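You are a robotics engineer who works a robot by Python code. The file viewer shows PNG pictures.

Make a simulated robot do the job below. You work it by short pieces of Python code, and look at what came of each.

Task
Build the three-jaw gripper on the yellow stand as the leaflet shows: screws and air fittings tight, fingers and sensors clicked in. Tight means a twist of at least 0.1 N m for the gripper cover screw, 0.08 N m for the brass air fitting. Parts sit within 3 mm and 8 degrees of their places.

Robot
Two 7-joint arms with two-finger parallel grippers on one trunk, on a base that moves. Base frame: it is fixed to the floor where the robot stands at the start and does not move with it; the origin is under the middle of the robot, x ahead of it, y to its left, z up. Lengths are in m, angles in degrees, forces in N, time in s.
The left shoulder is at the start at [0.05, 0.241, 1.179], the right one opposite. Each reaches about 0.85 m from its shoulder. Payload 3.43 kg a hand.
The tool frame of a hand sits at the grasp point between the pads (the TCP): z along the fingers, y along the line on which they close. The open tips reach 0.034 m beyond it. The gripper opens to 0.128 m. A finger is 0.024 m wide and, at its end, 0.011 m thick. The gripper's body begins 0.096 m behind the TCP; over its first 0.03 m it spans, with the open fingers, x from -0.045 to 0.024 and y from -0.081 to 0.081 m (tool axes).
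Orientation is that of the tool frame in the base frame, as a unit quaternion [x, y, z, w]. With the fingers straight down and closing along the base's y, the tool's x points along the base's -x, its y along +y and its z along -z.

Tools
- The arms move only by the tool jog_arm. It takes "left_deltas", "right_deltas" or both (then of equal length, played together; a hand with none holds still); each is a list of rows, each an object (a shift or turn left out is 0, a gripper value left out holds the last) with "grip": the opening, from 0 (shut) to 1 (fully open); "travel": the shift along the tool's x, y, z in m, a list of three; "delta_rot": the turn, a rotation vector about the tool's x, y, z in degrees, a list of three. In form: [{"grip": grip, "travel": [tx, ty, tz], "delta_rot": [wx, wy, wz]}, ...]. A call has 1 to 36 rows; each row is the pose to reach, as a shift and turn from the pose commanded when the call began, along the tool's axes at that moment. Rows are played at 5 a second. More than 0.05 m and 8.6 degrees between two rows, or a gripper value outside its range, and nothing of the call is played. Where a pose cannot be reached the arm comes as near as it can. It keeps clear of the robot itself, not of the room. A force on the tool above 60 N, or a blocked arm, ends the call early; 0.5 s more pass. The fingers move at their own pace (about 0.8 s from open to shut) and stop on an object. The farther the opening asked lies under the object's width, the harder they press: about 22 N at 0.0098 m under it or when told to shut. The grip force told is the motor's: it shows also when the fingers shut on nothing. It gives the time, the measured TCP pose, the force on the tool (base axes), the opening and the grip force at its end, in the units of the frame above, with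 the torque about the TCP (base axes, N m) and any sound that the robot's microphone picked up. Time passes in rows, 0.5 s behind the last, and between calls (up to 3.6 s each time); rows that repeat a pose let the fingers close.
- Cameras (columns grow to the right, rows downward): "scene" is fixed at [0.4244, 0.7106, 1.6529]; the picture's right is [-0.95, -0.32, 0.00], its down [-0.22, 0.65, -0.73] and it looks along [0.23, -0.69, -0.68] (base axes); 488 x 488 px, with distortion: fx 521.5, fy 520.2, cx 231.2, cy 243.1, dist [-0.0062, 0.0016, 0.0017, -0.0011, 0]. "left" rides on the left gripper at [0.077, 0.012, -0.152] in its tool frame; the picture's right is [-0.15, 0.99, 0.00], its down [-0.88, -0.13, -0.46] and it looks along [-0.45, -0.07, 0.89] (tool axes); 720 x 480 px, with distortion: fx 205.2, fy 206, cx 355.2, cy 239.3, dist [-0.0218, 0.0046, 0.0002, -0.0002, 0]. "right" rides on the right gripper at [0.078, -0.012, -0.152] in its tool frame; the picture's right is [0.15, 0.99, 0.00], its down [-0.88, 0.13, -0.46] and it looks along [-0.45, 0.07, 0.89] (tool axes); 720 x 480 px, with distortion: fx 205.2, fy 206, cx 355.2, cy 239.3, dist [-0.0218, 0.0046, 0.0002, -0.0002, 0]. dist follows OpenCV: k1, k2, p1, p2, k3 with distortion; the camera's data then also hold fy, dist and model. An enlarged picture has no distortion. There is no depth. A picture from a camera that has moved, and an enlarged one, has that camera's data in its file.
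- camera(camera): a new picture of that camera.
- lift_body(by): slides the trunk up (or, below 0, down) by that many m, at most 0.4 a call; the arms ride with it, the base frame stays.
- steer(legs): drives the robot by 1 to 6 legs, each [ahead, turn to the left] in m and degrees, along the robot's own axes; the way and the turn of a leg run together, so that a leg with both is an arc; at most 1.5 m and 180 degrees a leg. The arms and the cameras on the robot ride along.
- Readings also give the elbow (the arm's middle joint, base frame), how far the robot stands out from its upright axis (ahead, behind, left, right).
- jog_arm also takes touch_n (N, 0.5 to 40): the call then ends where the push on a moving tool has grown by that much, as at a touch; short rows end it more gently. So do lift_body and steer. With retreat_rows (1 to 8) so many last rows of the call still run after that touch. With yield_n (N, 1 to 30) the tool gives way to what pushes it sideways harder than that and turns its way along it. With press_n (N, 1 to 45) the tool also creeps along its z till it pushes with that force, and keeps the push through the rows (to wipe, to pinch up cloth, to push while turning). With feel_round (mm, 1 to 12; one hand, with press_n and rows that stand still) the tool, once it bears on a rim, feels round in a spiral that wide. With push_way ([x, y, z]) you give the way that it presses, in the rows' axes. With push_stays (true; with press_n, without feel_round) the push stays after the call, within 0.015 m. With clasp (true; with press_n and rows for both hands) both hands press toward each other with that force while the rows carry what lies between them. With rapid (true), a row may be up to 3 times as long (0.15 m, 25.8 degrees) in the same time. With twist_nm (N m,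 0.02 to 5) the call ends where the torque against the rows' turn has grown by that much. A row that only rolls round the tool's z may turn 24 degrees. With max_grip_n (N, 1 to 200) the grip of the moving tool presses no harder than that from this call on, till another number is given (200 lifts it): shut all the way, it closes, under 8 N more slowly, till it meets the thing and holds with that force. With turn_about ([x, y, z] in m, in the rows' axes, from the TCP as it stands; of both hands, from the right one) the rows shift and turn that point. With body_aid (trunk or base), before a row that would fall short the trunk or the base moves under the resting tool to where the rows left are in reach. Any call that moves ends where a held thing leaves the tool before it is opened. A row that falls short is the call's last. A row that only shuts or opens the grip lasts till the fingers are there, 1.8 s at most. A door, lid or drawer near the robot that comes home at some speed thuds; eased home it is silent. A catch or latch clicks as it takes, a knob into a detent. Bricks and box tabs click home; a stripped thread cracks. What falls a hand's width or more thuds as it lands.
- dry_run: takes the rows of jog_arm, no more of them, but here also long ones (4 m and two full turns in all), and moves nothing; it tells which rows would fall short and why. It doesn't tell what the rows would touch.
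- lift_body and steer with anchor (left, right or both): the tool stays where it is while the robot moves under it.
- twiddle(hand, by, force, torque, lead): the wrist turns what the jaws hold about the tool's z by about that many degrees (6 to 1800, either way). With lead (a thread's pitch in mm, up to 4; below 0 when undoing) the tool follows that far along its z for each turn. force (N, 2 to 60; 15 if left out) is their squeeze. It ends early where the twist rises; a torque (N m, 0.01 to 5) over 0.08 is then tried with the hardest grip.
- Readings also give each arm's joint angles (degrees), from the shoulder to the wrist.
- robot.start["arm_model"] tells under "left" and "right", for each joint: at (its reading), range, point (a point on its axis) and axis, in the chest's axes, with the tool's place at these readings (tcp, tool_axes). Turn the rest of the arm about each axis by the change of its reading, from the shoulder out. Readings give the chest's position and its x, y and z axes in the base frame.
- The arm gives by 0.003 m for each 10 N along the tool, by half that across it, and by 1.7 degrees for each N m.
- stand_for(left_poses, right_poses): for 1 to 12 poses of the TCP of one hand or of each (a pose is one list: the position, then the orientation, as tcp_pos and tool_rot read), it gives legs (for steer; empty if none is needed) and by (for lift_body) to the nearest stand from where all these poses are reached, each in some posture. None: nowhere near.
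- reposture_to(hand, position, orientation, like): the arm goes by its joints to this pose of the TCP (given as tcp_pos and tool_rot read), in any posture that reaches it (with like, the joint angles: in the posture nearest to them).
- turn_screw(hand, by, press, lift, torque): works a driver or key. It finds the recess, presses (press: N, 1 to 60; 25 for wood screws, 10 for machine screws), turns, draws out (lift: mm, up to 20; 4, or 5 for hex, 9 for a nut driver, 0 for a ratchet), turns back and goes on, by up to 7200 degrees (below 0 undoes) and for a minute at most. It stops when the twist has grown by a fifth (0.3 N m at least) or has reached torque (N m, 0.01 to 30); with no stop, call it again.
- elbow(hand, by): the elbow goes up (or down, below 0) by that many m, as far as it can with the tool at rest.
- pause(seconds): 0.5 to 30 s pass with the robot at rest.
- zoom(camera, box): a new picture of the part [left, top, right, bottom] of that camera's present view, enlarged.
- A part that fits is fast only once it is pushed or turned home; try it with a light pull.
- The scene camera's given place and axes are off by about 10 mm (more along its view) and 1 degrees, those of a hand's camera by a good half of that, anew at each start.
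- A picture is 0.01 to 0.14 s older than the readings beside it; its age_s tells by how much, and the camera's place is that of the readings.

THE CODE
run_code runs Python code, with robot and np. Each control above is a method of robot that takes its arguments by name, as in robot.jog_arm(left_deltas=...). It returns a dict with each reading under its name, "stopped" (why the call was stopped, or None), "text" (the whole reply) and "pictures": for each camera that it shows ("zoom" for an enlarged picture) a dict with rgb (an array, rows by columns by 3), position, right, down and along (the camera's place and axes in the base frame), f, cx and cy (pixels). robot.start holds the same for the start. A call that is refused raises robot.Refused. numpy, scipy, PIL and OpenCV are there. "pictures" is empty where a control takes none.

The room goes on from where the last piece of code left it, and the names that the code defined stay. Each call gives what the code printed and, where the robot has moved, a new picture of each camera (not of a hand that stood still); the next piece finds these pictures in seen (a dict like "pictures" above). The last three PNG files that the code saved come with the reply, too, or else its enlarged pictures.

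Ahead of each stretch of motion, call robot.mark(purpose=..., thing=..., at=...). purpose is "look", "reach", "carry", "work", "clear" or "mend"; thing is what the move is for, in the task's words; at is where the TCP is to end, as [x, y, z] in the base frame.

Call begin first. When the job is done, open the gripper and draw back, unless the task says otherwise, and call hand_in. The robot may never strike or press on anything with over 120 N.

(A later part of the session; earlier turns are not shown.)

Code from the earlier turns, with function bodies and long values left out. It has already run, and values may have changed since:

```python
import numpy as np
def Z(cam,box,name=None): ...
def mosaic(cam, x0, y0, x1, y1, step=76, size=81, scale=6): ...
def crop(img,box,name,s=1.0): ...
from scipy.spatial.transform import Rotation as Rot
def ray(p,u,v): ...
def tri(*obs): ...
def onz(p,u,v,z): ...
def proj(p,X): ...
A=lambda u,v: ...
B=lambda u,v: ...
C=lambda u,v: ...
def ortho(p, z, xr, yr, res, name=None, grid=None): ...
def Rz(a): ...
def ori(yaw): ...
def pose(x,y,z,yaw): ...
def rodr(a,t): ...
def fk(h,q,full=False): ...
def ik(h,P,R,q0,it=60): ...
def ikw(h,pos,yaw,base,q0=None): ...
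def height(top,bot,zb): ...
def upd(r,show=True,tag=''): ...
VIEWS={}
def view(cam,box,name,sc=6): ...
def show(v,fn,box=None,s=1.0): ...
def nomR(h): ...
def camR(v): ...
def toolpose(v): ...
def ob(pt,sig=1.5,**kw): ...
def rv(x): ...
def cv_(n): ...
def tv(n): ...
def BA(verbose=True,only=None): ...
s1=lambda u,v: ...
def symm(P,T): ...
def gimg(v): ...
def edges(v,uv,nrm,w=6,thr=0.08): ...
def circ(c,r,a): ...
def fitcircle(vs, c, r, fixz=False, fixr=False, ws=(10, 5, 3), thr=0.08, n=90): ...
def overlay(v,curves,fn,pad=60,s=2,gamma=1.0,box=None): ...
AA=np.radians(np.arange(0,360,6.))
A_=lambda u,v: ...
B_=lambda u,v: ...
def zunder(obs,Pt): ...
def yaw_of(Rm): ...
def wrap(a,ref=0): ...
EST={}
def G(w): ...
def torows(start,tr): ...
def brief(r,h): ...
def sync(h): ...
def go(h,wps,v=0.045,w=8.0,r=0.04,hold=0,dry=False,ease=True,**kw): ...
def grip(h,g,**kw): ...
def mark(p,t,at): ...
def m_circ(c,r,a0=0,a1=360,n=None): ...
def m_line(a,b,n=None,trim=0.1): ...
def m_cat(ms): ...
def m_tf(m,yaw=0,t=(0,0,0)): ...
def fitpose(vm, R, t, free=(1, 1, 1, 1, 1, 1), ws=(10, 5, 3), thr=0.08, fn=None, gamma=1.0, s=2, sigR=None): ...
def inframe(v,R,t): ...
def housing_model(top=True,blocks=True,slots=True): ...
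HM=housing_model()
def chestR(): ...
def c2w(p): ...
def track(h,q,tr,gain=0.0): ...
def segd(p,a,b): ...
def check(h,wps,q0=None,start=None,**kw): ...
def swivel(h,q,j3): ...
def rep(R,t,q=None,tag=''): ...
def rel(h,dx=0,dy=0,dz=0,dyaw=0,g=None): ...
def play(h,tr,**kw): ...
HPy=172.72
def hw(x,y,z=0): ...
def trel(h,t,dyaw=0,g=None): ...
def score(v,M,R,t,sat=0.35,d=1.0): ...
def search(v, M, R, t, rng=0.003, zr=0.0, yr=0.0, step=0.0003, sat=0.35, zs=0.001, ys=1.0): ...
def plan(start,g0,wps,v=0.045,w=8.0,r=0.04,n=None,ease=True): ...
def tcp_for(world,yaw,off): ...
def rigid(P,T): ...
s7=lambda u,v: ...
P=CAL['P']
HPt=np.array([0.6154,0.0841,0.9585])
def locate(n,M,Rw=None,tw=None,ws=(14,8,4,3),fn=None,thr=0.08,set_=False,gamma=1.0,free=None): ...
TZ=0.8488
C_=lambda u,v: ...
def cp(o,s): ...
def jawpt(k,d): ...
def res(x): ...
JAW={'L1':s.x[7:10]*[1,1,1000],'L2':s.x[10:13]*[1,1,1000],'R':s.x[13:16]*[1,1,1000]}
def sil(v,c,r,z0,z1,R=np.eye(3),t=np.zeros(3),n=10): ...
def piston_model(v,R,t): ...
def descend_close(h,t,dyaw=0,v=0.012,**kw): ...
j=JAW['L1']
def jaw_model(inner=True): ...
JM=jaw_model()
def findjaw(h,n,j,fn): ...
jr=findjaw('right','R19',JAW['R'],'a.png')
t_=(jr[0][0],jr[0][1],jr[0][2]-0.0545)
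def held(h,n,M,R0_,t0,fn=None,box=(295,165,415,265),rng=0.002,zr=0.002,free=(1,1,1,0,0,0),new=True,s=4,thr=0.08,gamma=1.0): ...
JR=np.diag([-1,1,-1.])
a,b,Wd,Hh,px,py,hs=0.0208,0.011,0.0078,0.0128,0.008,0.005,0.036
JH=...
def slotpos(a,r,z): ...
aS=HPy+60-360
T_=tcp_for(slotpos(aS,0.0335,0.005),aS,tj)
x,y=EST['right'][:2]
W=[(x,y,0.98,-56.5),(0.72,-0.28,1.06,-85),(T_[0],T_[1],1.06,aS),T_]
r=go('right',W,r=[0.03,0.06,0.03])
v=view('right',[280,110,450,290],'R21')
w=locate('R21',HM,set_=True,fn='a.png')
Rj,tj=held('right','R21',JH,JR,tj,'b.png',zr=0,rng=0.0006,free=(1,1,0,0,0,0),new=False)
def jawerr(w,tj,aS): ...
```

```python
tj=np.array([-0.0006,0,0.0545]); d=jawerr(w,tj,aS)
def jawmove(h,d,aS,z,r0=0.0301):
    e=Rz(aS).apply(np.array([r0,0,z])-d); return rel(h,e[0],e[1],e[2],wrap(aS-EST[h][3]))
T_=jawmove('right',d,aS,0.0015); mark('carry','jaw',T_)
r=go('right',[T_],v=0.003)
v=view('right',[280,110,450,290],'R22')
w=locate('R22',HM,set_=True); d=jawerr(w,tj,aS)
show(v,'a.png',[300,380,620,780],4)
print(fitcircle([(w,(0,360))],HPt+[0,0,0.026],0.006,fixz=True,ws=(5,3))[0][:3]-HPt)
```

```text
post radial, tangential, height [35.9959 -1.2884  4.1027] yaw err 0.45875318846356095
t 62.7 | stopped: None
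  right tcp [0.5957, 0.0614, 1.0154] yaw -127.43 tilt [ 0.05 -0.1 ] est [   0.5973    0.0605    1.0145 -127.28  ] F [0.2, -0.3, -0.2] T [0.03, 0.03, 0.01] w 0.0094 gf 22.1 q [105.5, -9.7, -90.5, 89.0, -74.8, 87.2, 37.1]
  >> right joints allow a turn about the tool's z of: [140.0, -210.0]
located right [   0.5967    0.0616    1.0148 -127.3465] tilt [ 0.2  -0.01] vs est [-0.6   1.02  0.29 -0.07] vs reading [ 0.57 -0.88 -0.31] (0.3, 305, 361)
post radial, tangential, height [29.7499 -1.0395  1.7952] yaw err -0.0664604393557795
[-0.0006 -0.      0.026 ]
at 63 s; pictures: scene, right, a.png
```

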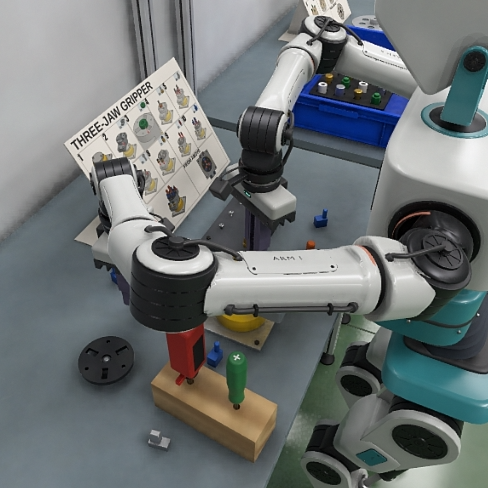

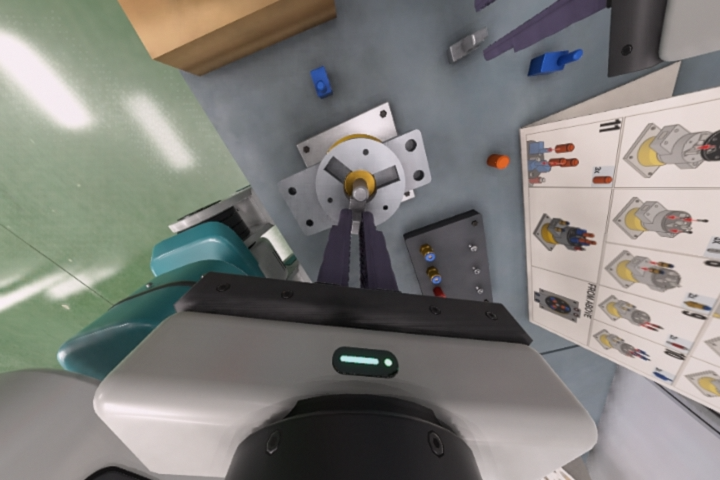

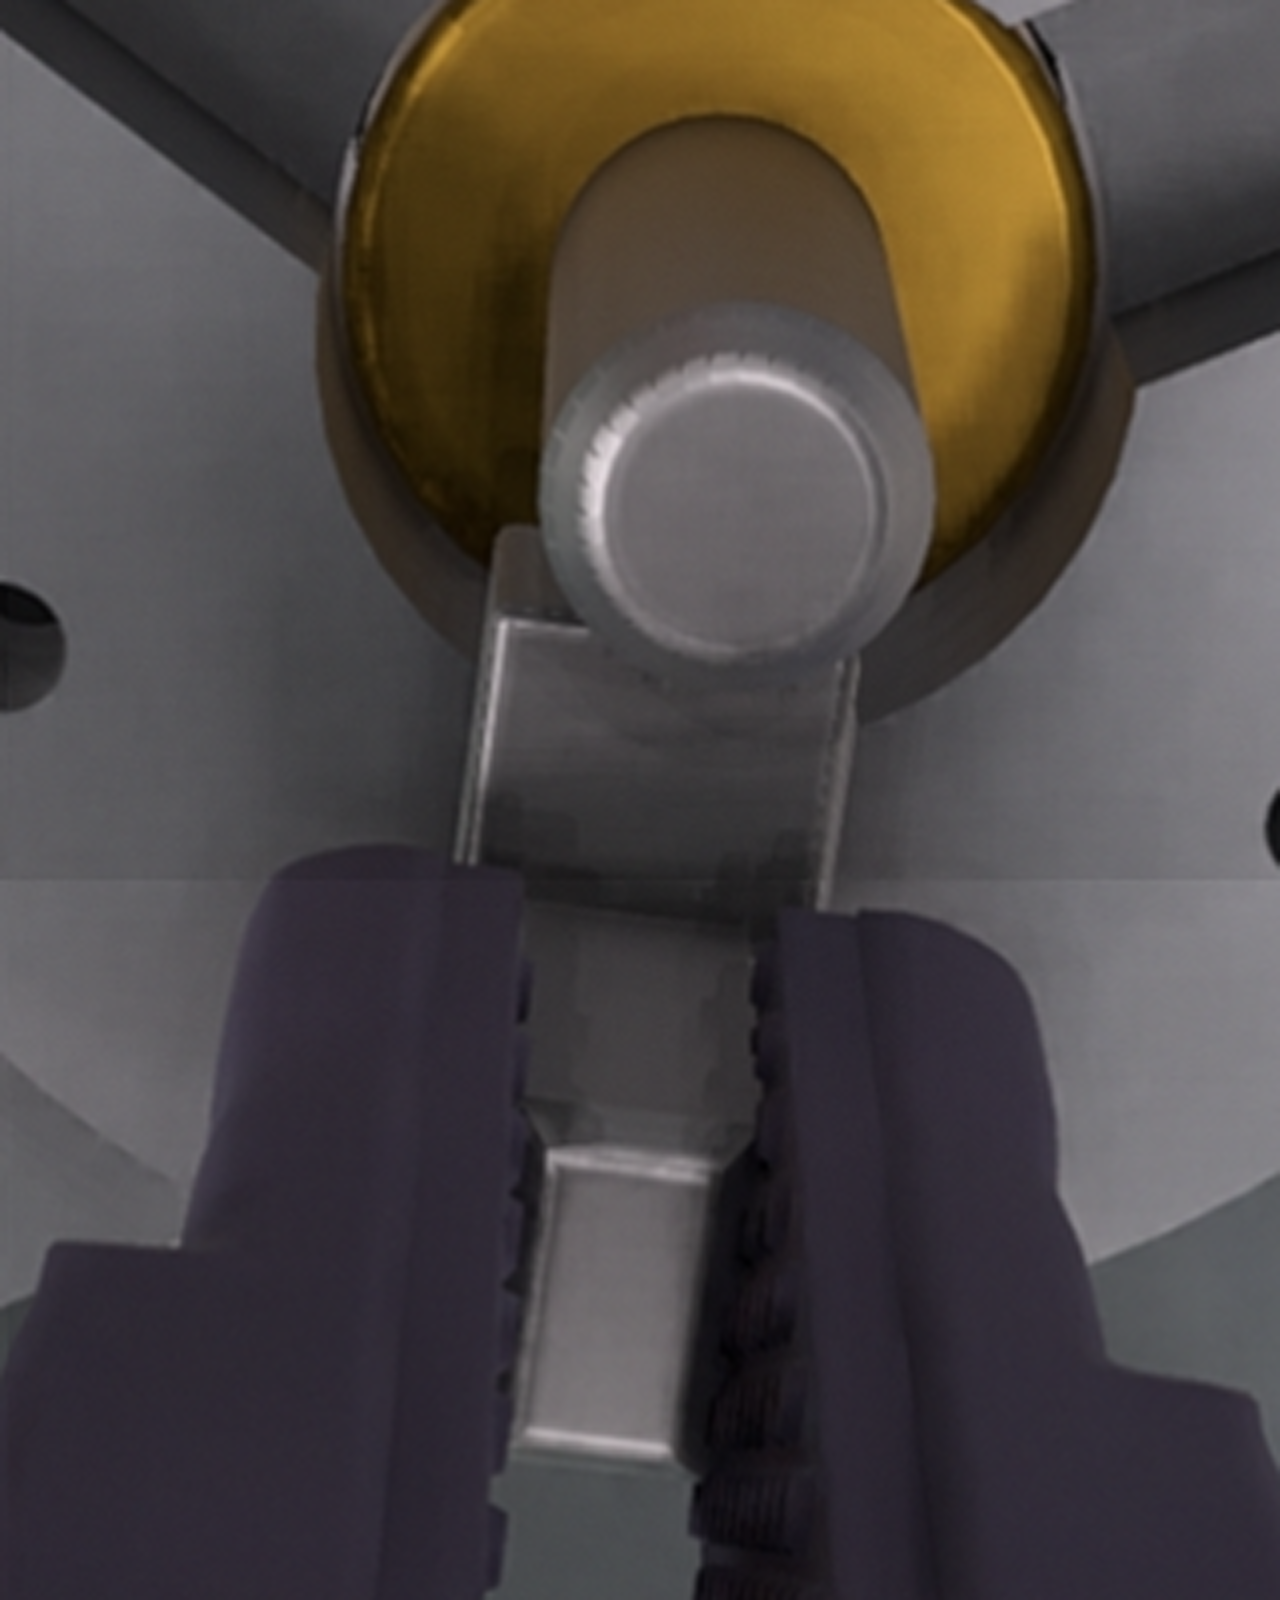

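```python
T_=jawmove('right',d,aS,0.001,0.0302); mark('carry','jaw',T_)
r=go('right',[T_],v=0.003)
v=view('right',[280,110,450,290],'R23')
w=locate('R23',HM,set_=True); d=jawerr(w,tj,aS)
```

```text
t 63.2 | stopped: None
  right tcp [0.5969, 0.0605, 1.0142] yaw -127.43 tilt [ 0.15 -0.05] est [   0.5973    0.0606    1.014  -127.28  ] F [0.5, -0.5, -0.3] T [0.03, -0.03, -0.01] w 0.0094 gf 22.4 q [105.4, -9.5, -90.7, 89.3, -75.0, 87.0, 37.2]
  >> right joints allow a turn about the tool's z of: [140.0, -210.0]
located right [   0.5973    0.0605    1.0135 -127.3685] tilt [ 0.21 -0.  ] vs est [-0.02 -0.03 -0.5  -0.09] vs reading [ 0.24  0.09 -0.65] (0.31, 309, 361)
post radial, tangential, height [30.222   0.003   0.5024] yaw err -0.08847629630309939
at 63 s; pictures: scene, 334_zoom.png, 335_zoom.png, 336_zoom.png
```

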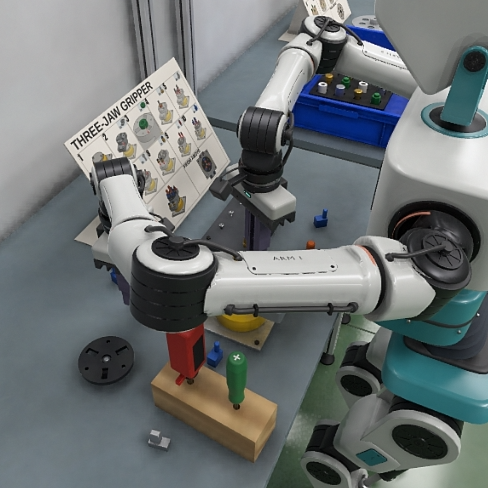

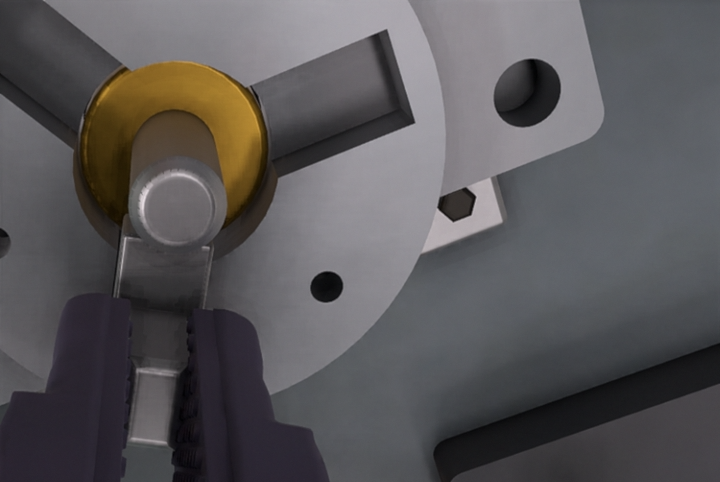

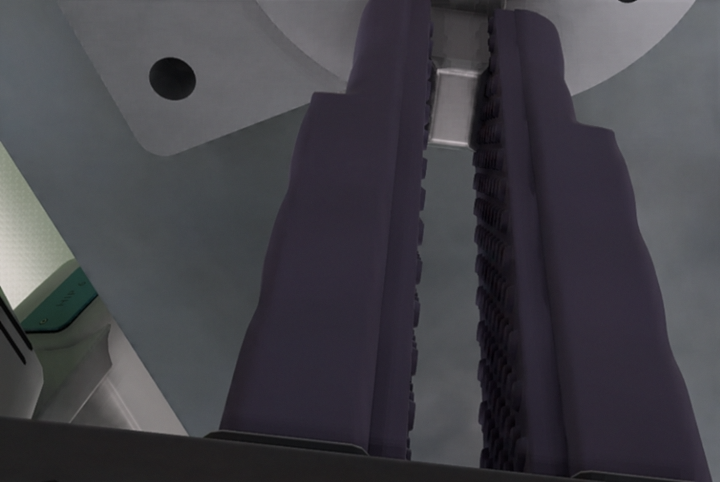

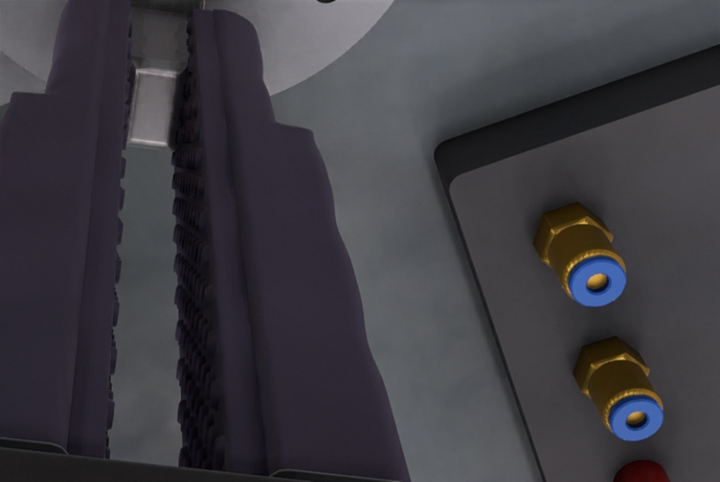

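```python
T_=rel('right',dz=-0.017); mark('carry','jaw',rel('right',dz=-0.0145))
r=go('right',[T_],v=0.003,touch_n=5)
v=view('right',[280,110,450,290],'R24')
w=locate('R24',HM,set_=False); d=jawerr(w,tj,aS)
show(v,'a.png',[200,280,720,800],2)
```

```text
t 64.9 | stopped: None
  right tcp [0.5966, 0.0596, 1.0005] yaw -127.43 tilt [ 0.15 -0.05] est [   0.5973    0.0605    0.9965 -127.3685] F [-0.5, 0.1, 2.7] T [-0.04, 0.0, -0.02] w 0.0094 gf 22.1 q [104.1, -9.4, -92.1, 90.0, -76.2, 85.7, 37.5]
  >> right joints allow a turn about the tool's z of: [140.0, -210.0]
located right [   0.5974    0.0596    0.9992 -127.3494] tilt [0.2  0.06] vs est [ 0.15 -0.91  2.69  0.02] vs reading [ 0.43 -0.85 -1.16] (0.31, 303, 361)
post radial, tangential, height [ 30.818    0.6305 -13.8123] yaw err -0.06938149192154697
at 65 s; pictures: scene, right, a.png
```

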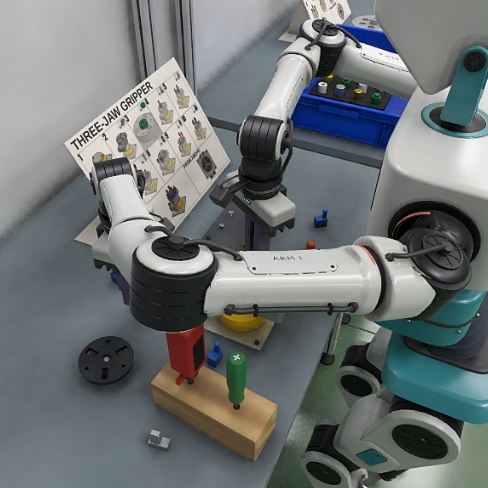

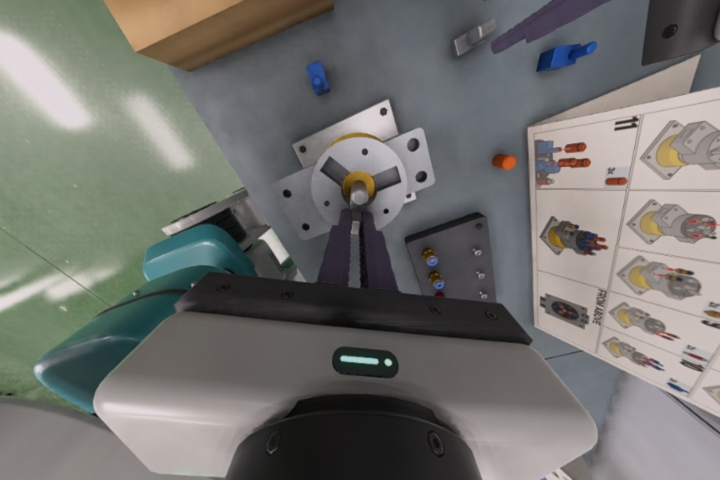

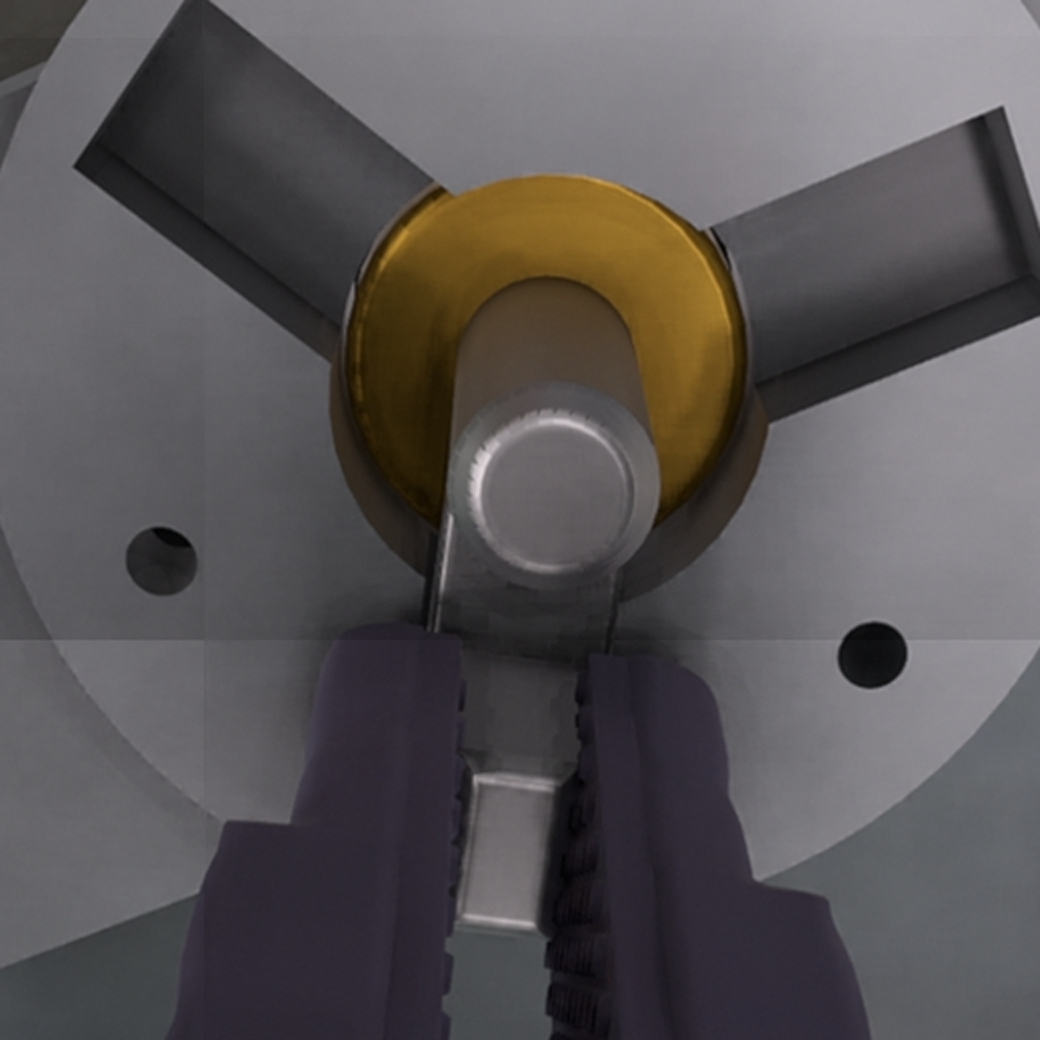

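```python
S0=cv_('S0'); B_=lambda u,v:(S0,900+u/1.5,1450+v/1.5)
show(S0,'a.png',[960,1820,1280,2360],3.3)
v=view('right',[120,0,360,80],'R24b'); show(v,'b.png')
show(VIEWS['L2b'],'c.png',[480,560,900,860],4)
```

```text
at 65 s; pictures: a.png, b.png, c.png
```

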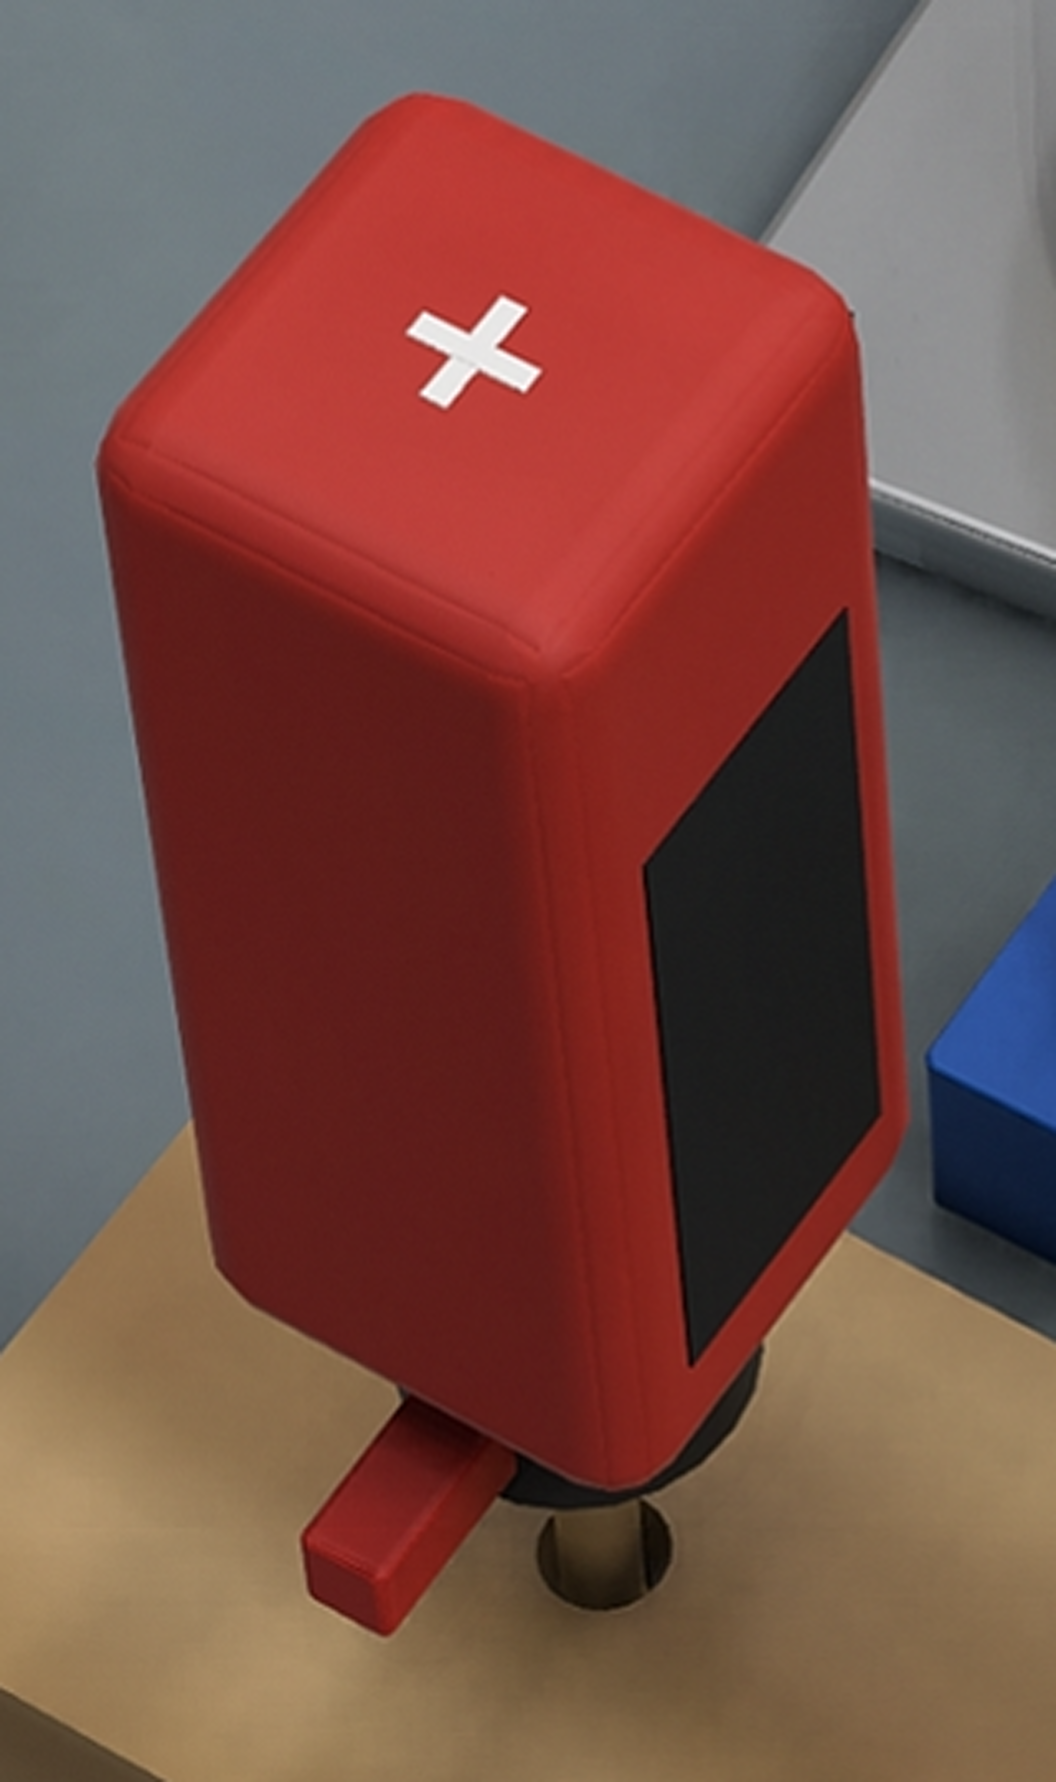

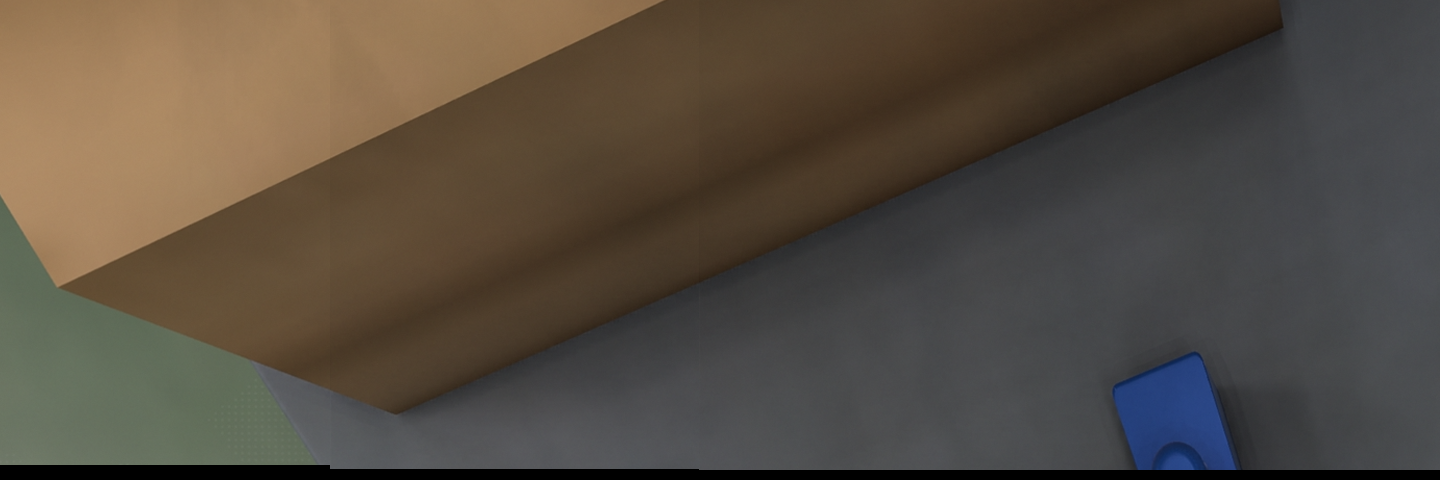

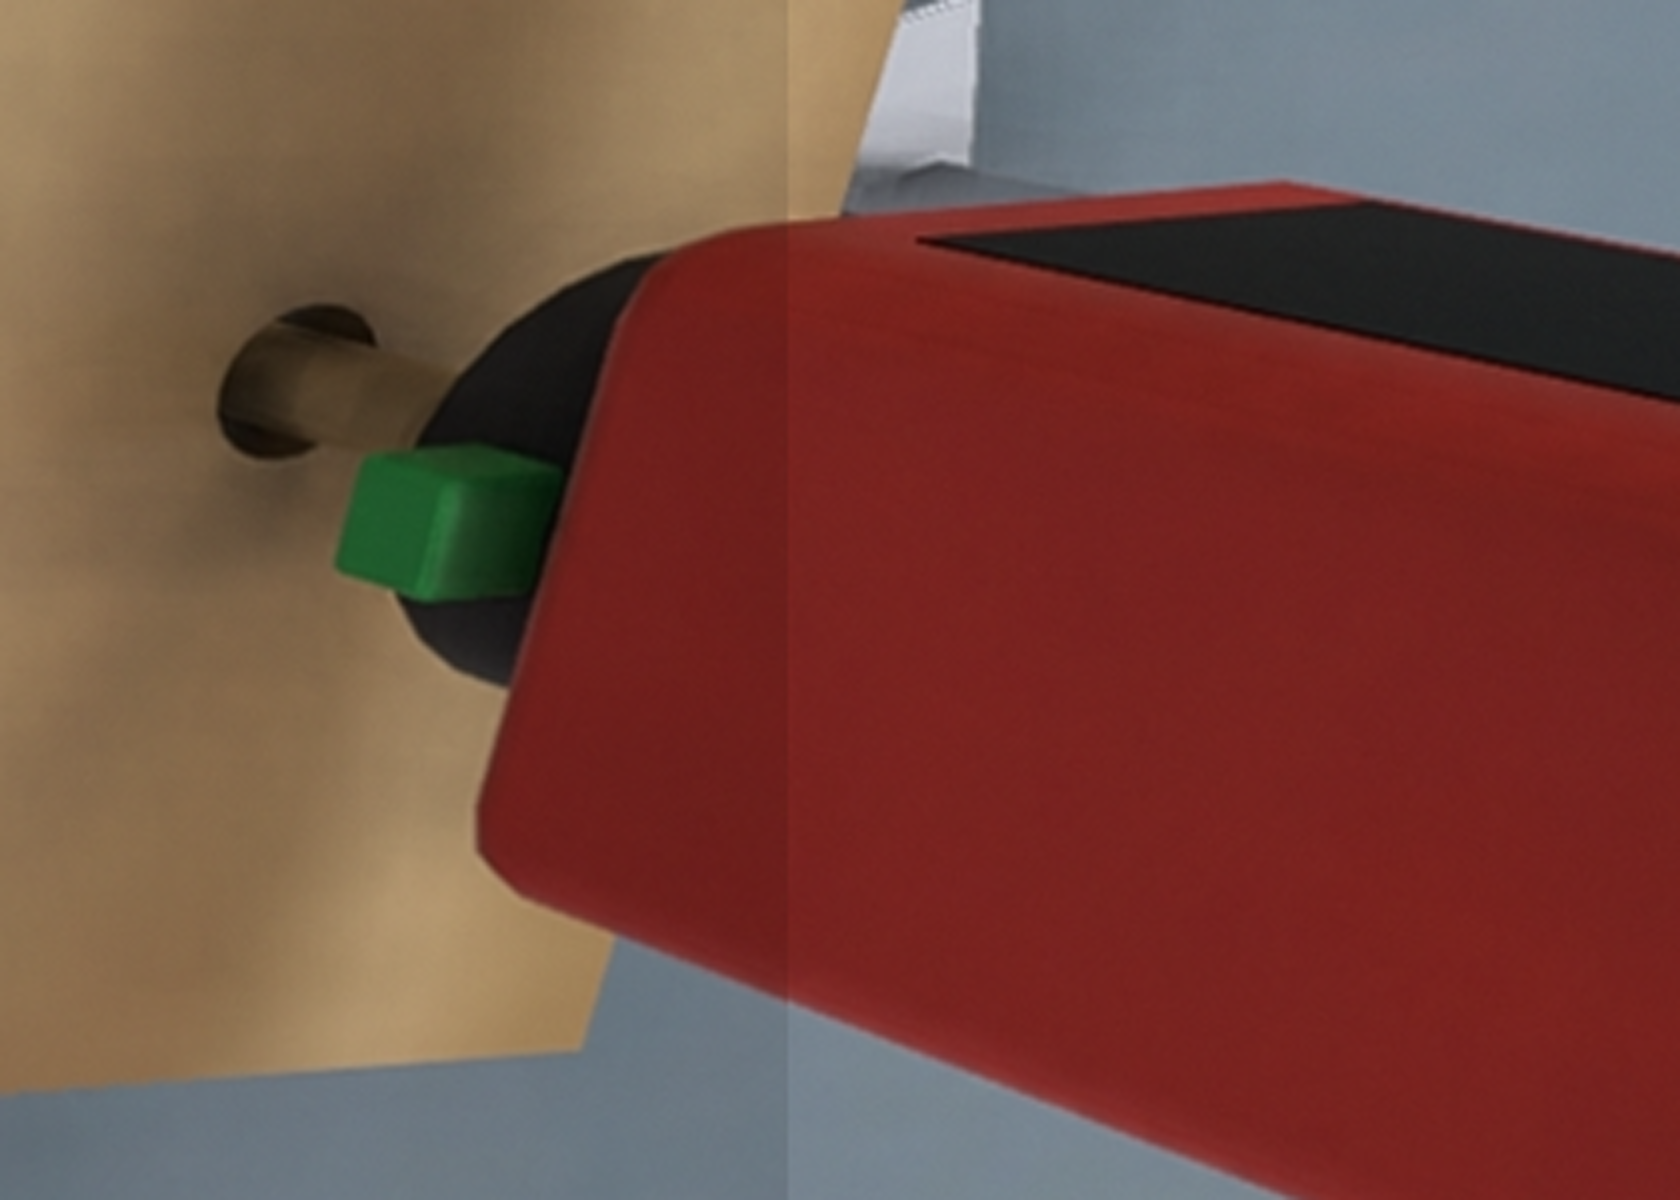

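```python
vb=cv_('L2b'); f=cp((960,1820),3.3); g=cp((480,560),4)
pn={k:tri((S0,*f(*a)),(vb,*b)) for k,a,b in [('t+',(643,868),(1128,666)),('t-',(848,607),(986,678)),('b+',(692,1367),(822,610)),('b-',(882,1113),(709.5,619.8))]}
for k,x in pn.items(): print(k,x)
hole=tri((S0,*f(605,1555)),(vb,*g(296,382))); print('hole',hole,'top',P['red'])
e=pn['t+'][0]-pn['t-'][0]+pn['b+'][0]-pn['b-'][0]; dy=np.degrees(np.arctan2(e[1],e[0]))-90; print('yaw',dy,'block',np.degrees(np.arctan2(*(P['w1']-P['w3'])[1::-1])))
c=np.r_[P['red'][:2],0]; Rd=Rz(dy).as_matrix()
print({k:(Rd.T@(x[0]-c)).round(4) for k,x in pn.items()})
def onplane(obs,p0,n):
    o,d=ray(*obs); return o+d*((p0-o)@n)/(d@n)
for nm,o in (('red end mid top',(S0,*f(342,1560))),('red end mid bottom',(S0,*f(350,1616))),('green end mid top',(vb,*g(432,540))),('green end mid bottom',(vb,*g(352,512)))):
    print(nm,(Rd.T@(onplane(o,c,Rd[:,0])-c)).round(4))
def box(hx,hy,z): return [c+Rd@np.array([sx*hx,sy*hy,z]) for sx,sy in((1,1),(1,-1),(-1,-1),(-1,1),(1,1))]
cur=[box(0.021,0.023,1.072),box(0.021,0.023,0.962),circ([c[0],c[1],0.94],0.016,AA),circ([c[0],c[1],0.9186],0.0035,AA[::3])]
overlay(S0,cur,'a.png',pad=40,s=3); overlay(vb,cur,'b.png',pad=40,s=2);
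```

```text
t+ (array([0.6171, 0.3149, 1.0449]), [0.04, 0.04])
t- (array([0.6113, 0.2894, 1.0452]), [0.13, 0.13])
b+ (array([0.6169, 0.3142, 0.9808]), [0.09, 0.09])
b- (array([0.6112, 0.289 , 0.9811]), [0.18, 0.18])
hole (array([0.6346, 0.2963, 0.9184]), [0.19, 0.19]) top [0.6349 0.2977 1.0752]
yaw -12.690149330598885 block -12.700789171341786
{'t+': array([-0.0211,  0.0129,  1.0449]), 't-': array([-0.0212, -0.0132,  1.0452]), 'b+': array([-0.0211,  0.0122,  0.9808]), 'b-': array([-0.0211, -0.0137,  0.9811])}
red end mid top [0.     0.0297 0.9609]
red end mid bottom [-0.      0.0297  0.9529]
green end mid top [-0.     -0.0225  0.9622]
green end mid bottom [-0.     -0.022   0.9542]
at 65 s; pictures: a.png, b.png
```

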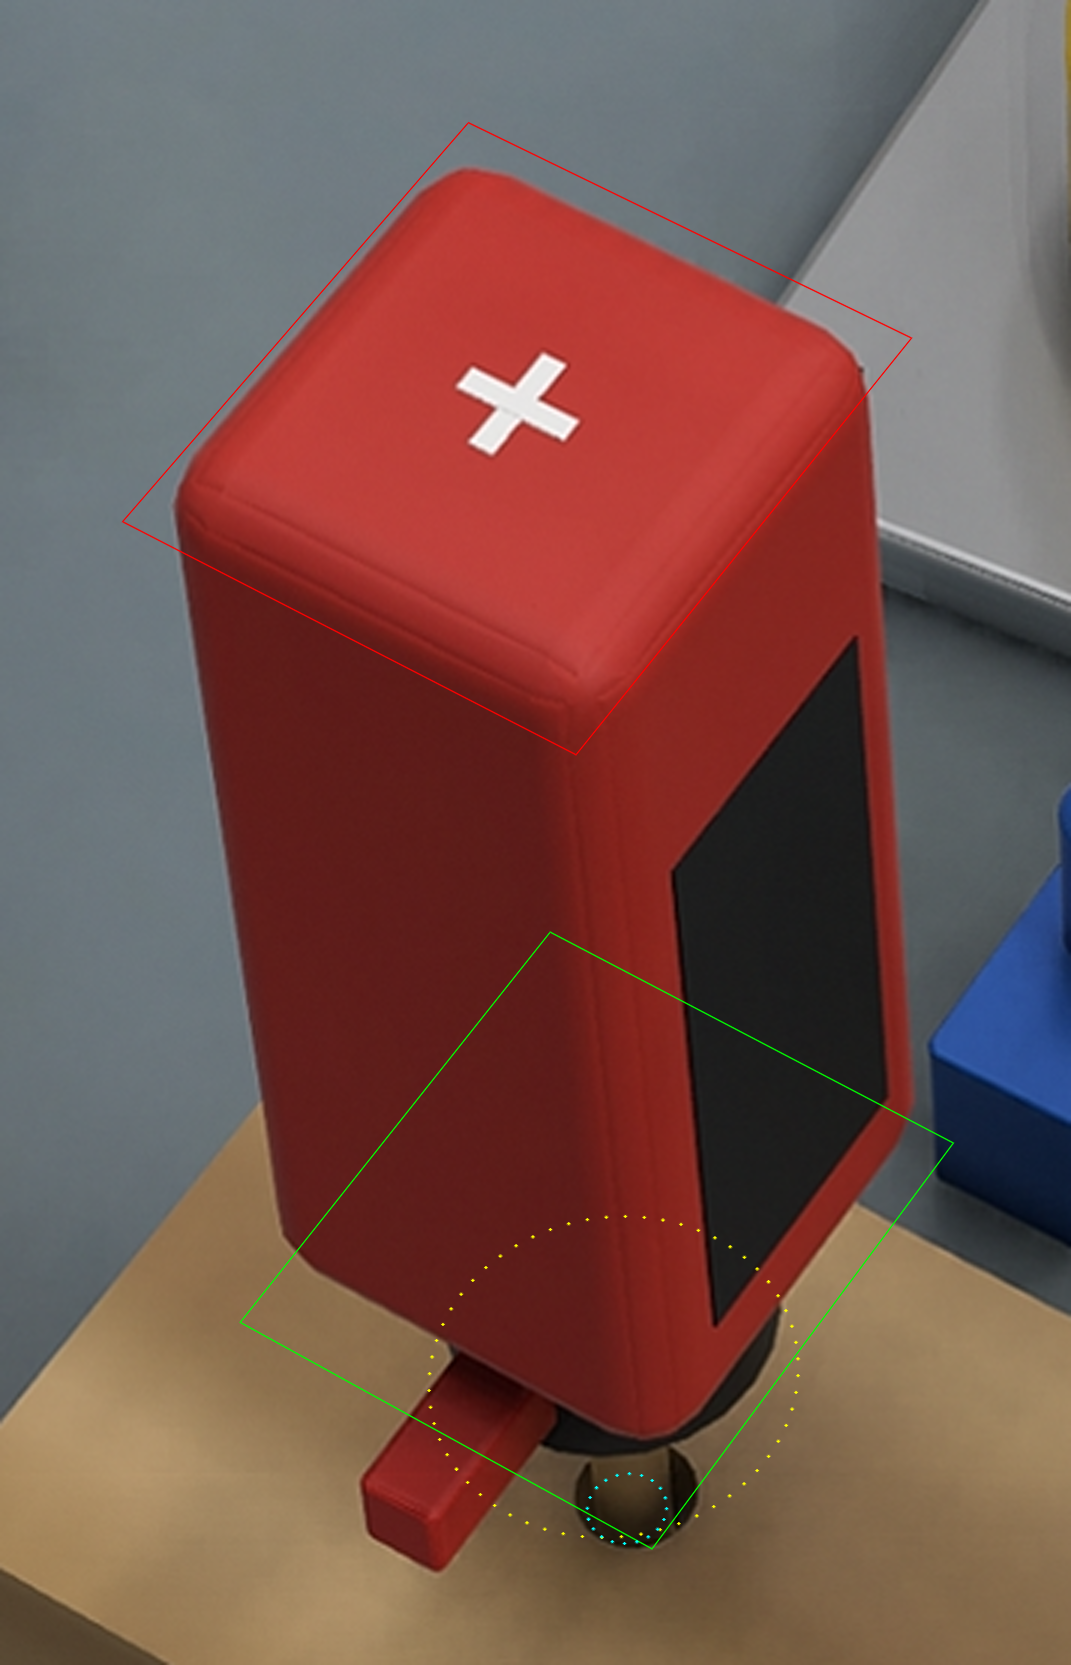

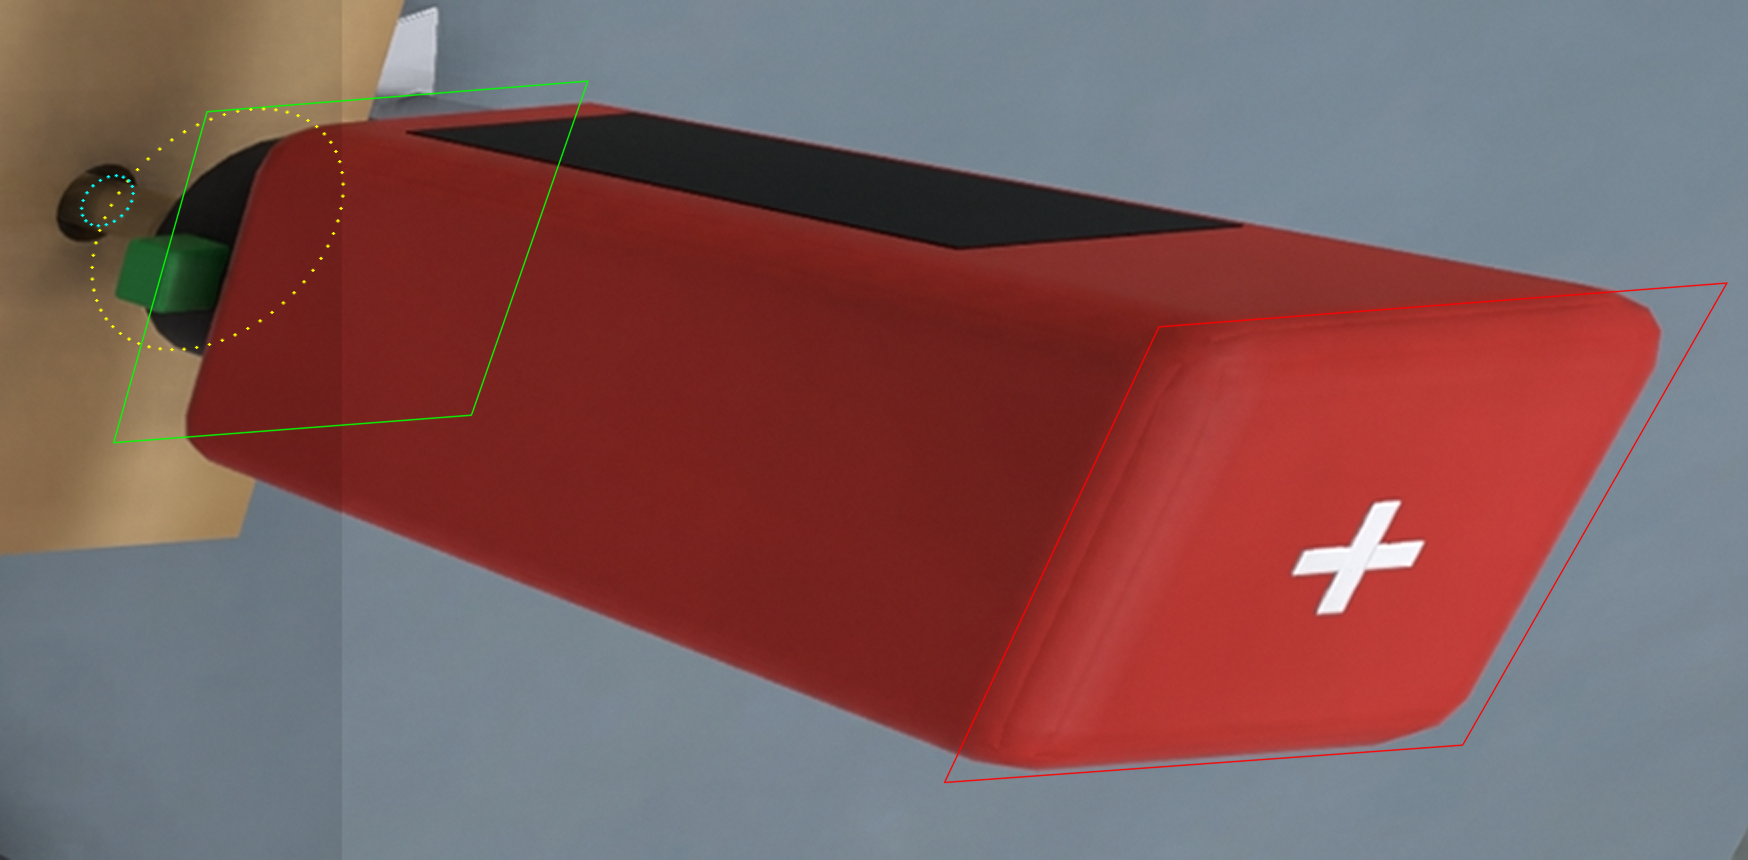

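```python
EST['right']=np.array([0.5974,0.0598,0.9975,-127.35])
mark('clear','jaw',EST['right']); r=grip('right',G(0.026))
x,y=EST['right'][:2]; PARK=(0.68,-0.43,1.0,-15)
W=[(x,y,1.06,-127.35),(0.62,-0.2,1.06,-70),PARK]
check('right',W,r=[0.025,0.1])
mark('clear','jaw',PARK)
r=go('right',W,r=[0.025,0.1])
jl=findjaw('left','L25',JAW['L1'],'b.png')
```

```text
t 65.7 | stopped: None
  right tcp [0.5952, 0.0604, 0.9982] yaw -127.43 tilt [ 0.15 -0.05] est [   0.5974    0.0598    0.9975 -127.35  ] F [-0.2, 0.3, -0.3] T [0.01, 0.02, 0.0] w 0.0265 gf 0.1 q [104.1, -9.5, -92.2, 90.0, -76.3, 85.6, 37.6]
  >> right joints allow a turn about the tool's z of: [140.0, -210.0]
20 rows; end q [  92.   60.  -82.   96.  -88.   99. -138.] elbow [ 0.408 -0.548  1.189] margins [62. 14. 56. 31. 76. 13. 34.] axis clearance {'red': 0.309, 'green': 0.336}
t 70.0 | stopped: None
  right tcp [0.6792, -0.429, 0.999] yaw -15.06 tilt [-0.13 -0.1 ] est [  0.68  -0.43   1.   -15.  ] F [0.4, -0.4, 0.7] T [-0.03, 0.01, -0.02] w 0.0265 gf 0.1 q [90.7, 60.3, -81.4, 96.2, -88.8, 99.2, -137.3]
  >> right joints allow a turn about the tool's z of: [310.0, -30.0]
L25 pos [0.8021 0.1489 0.8488] yaw -2.00 tilt [0. 0.] (0.73, 94, 151)
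in tool [ 0.0001 -0.0013  0.0919] 0.12574264406973157 0.8785121475976111
at 70 s; pictures: scene, right, b.png
```

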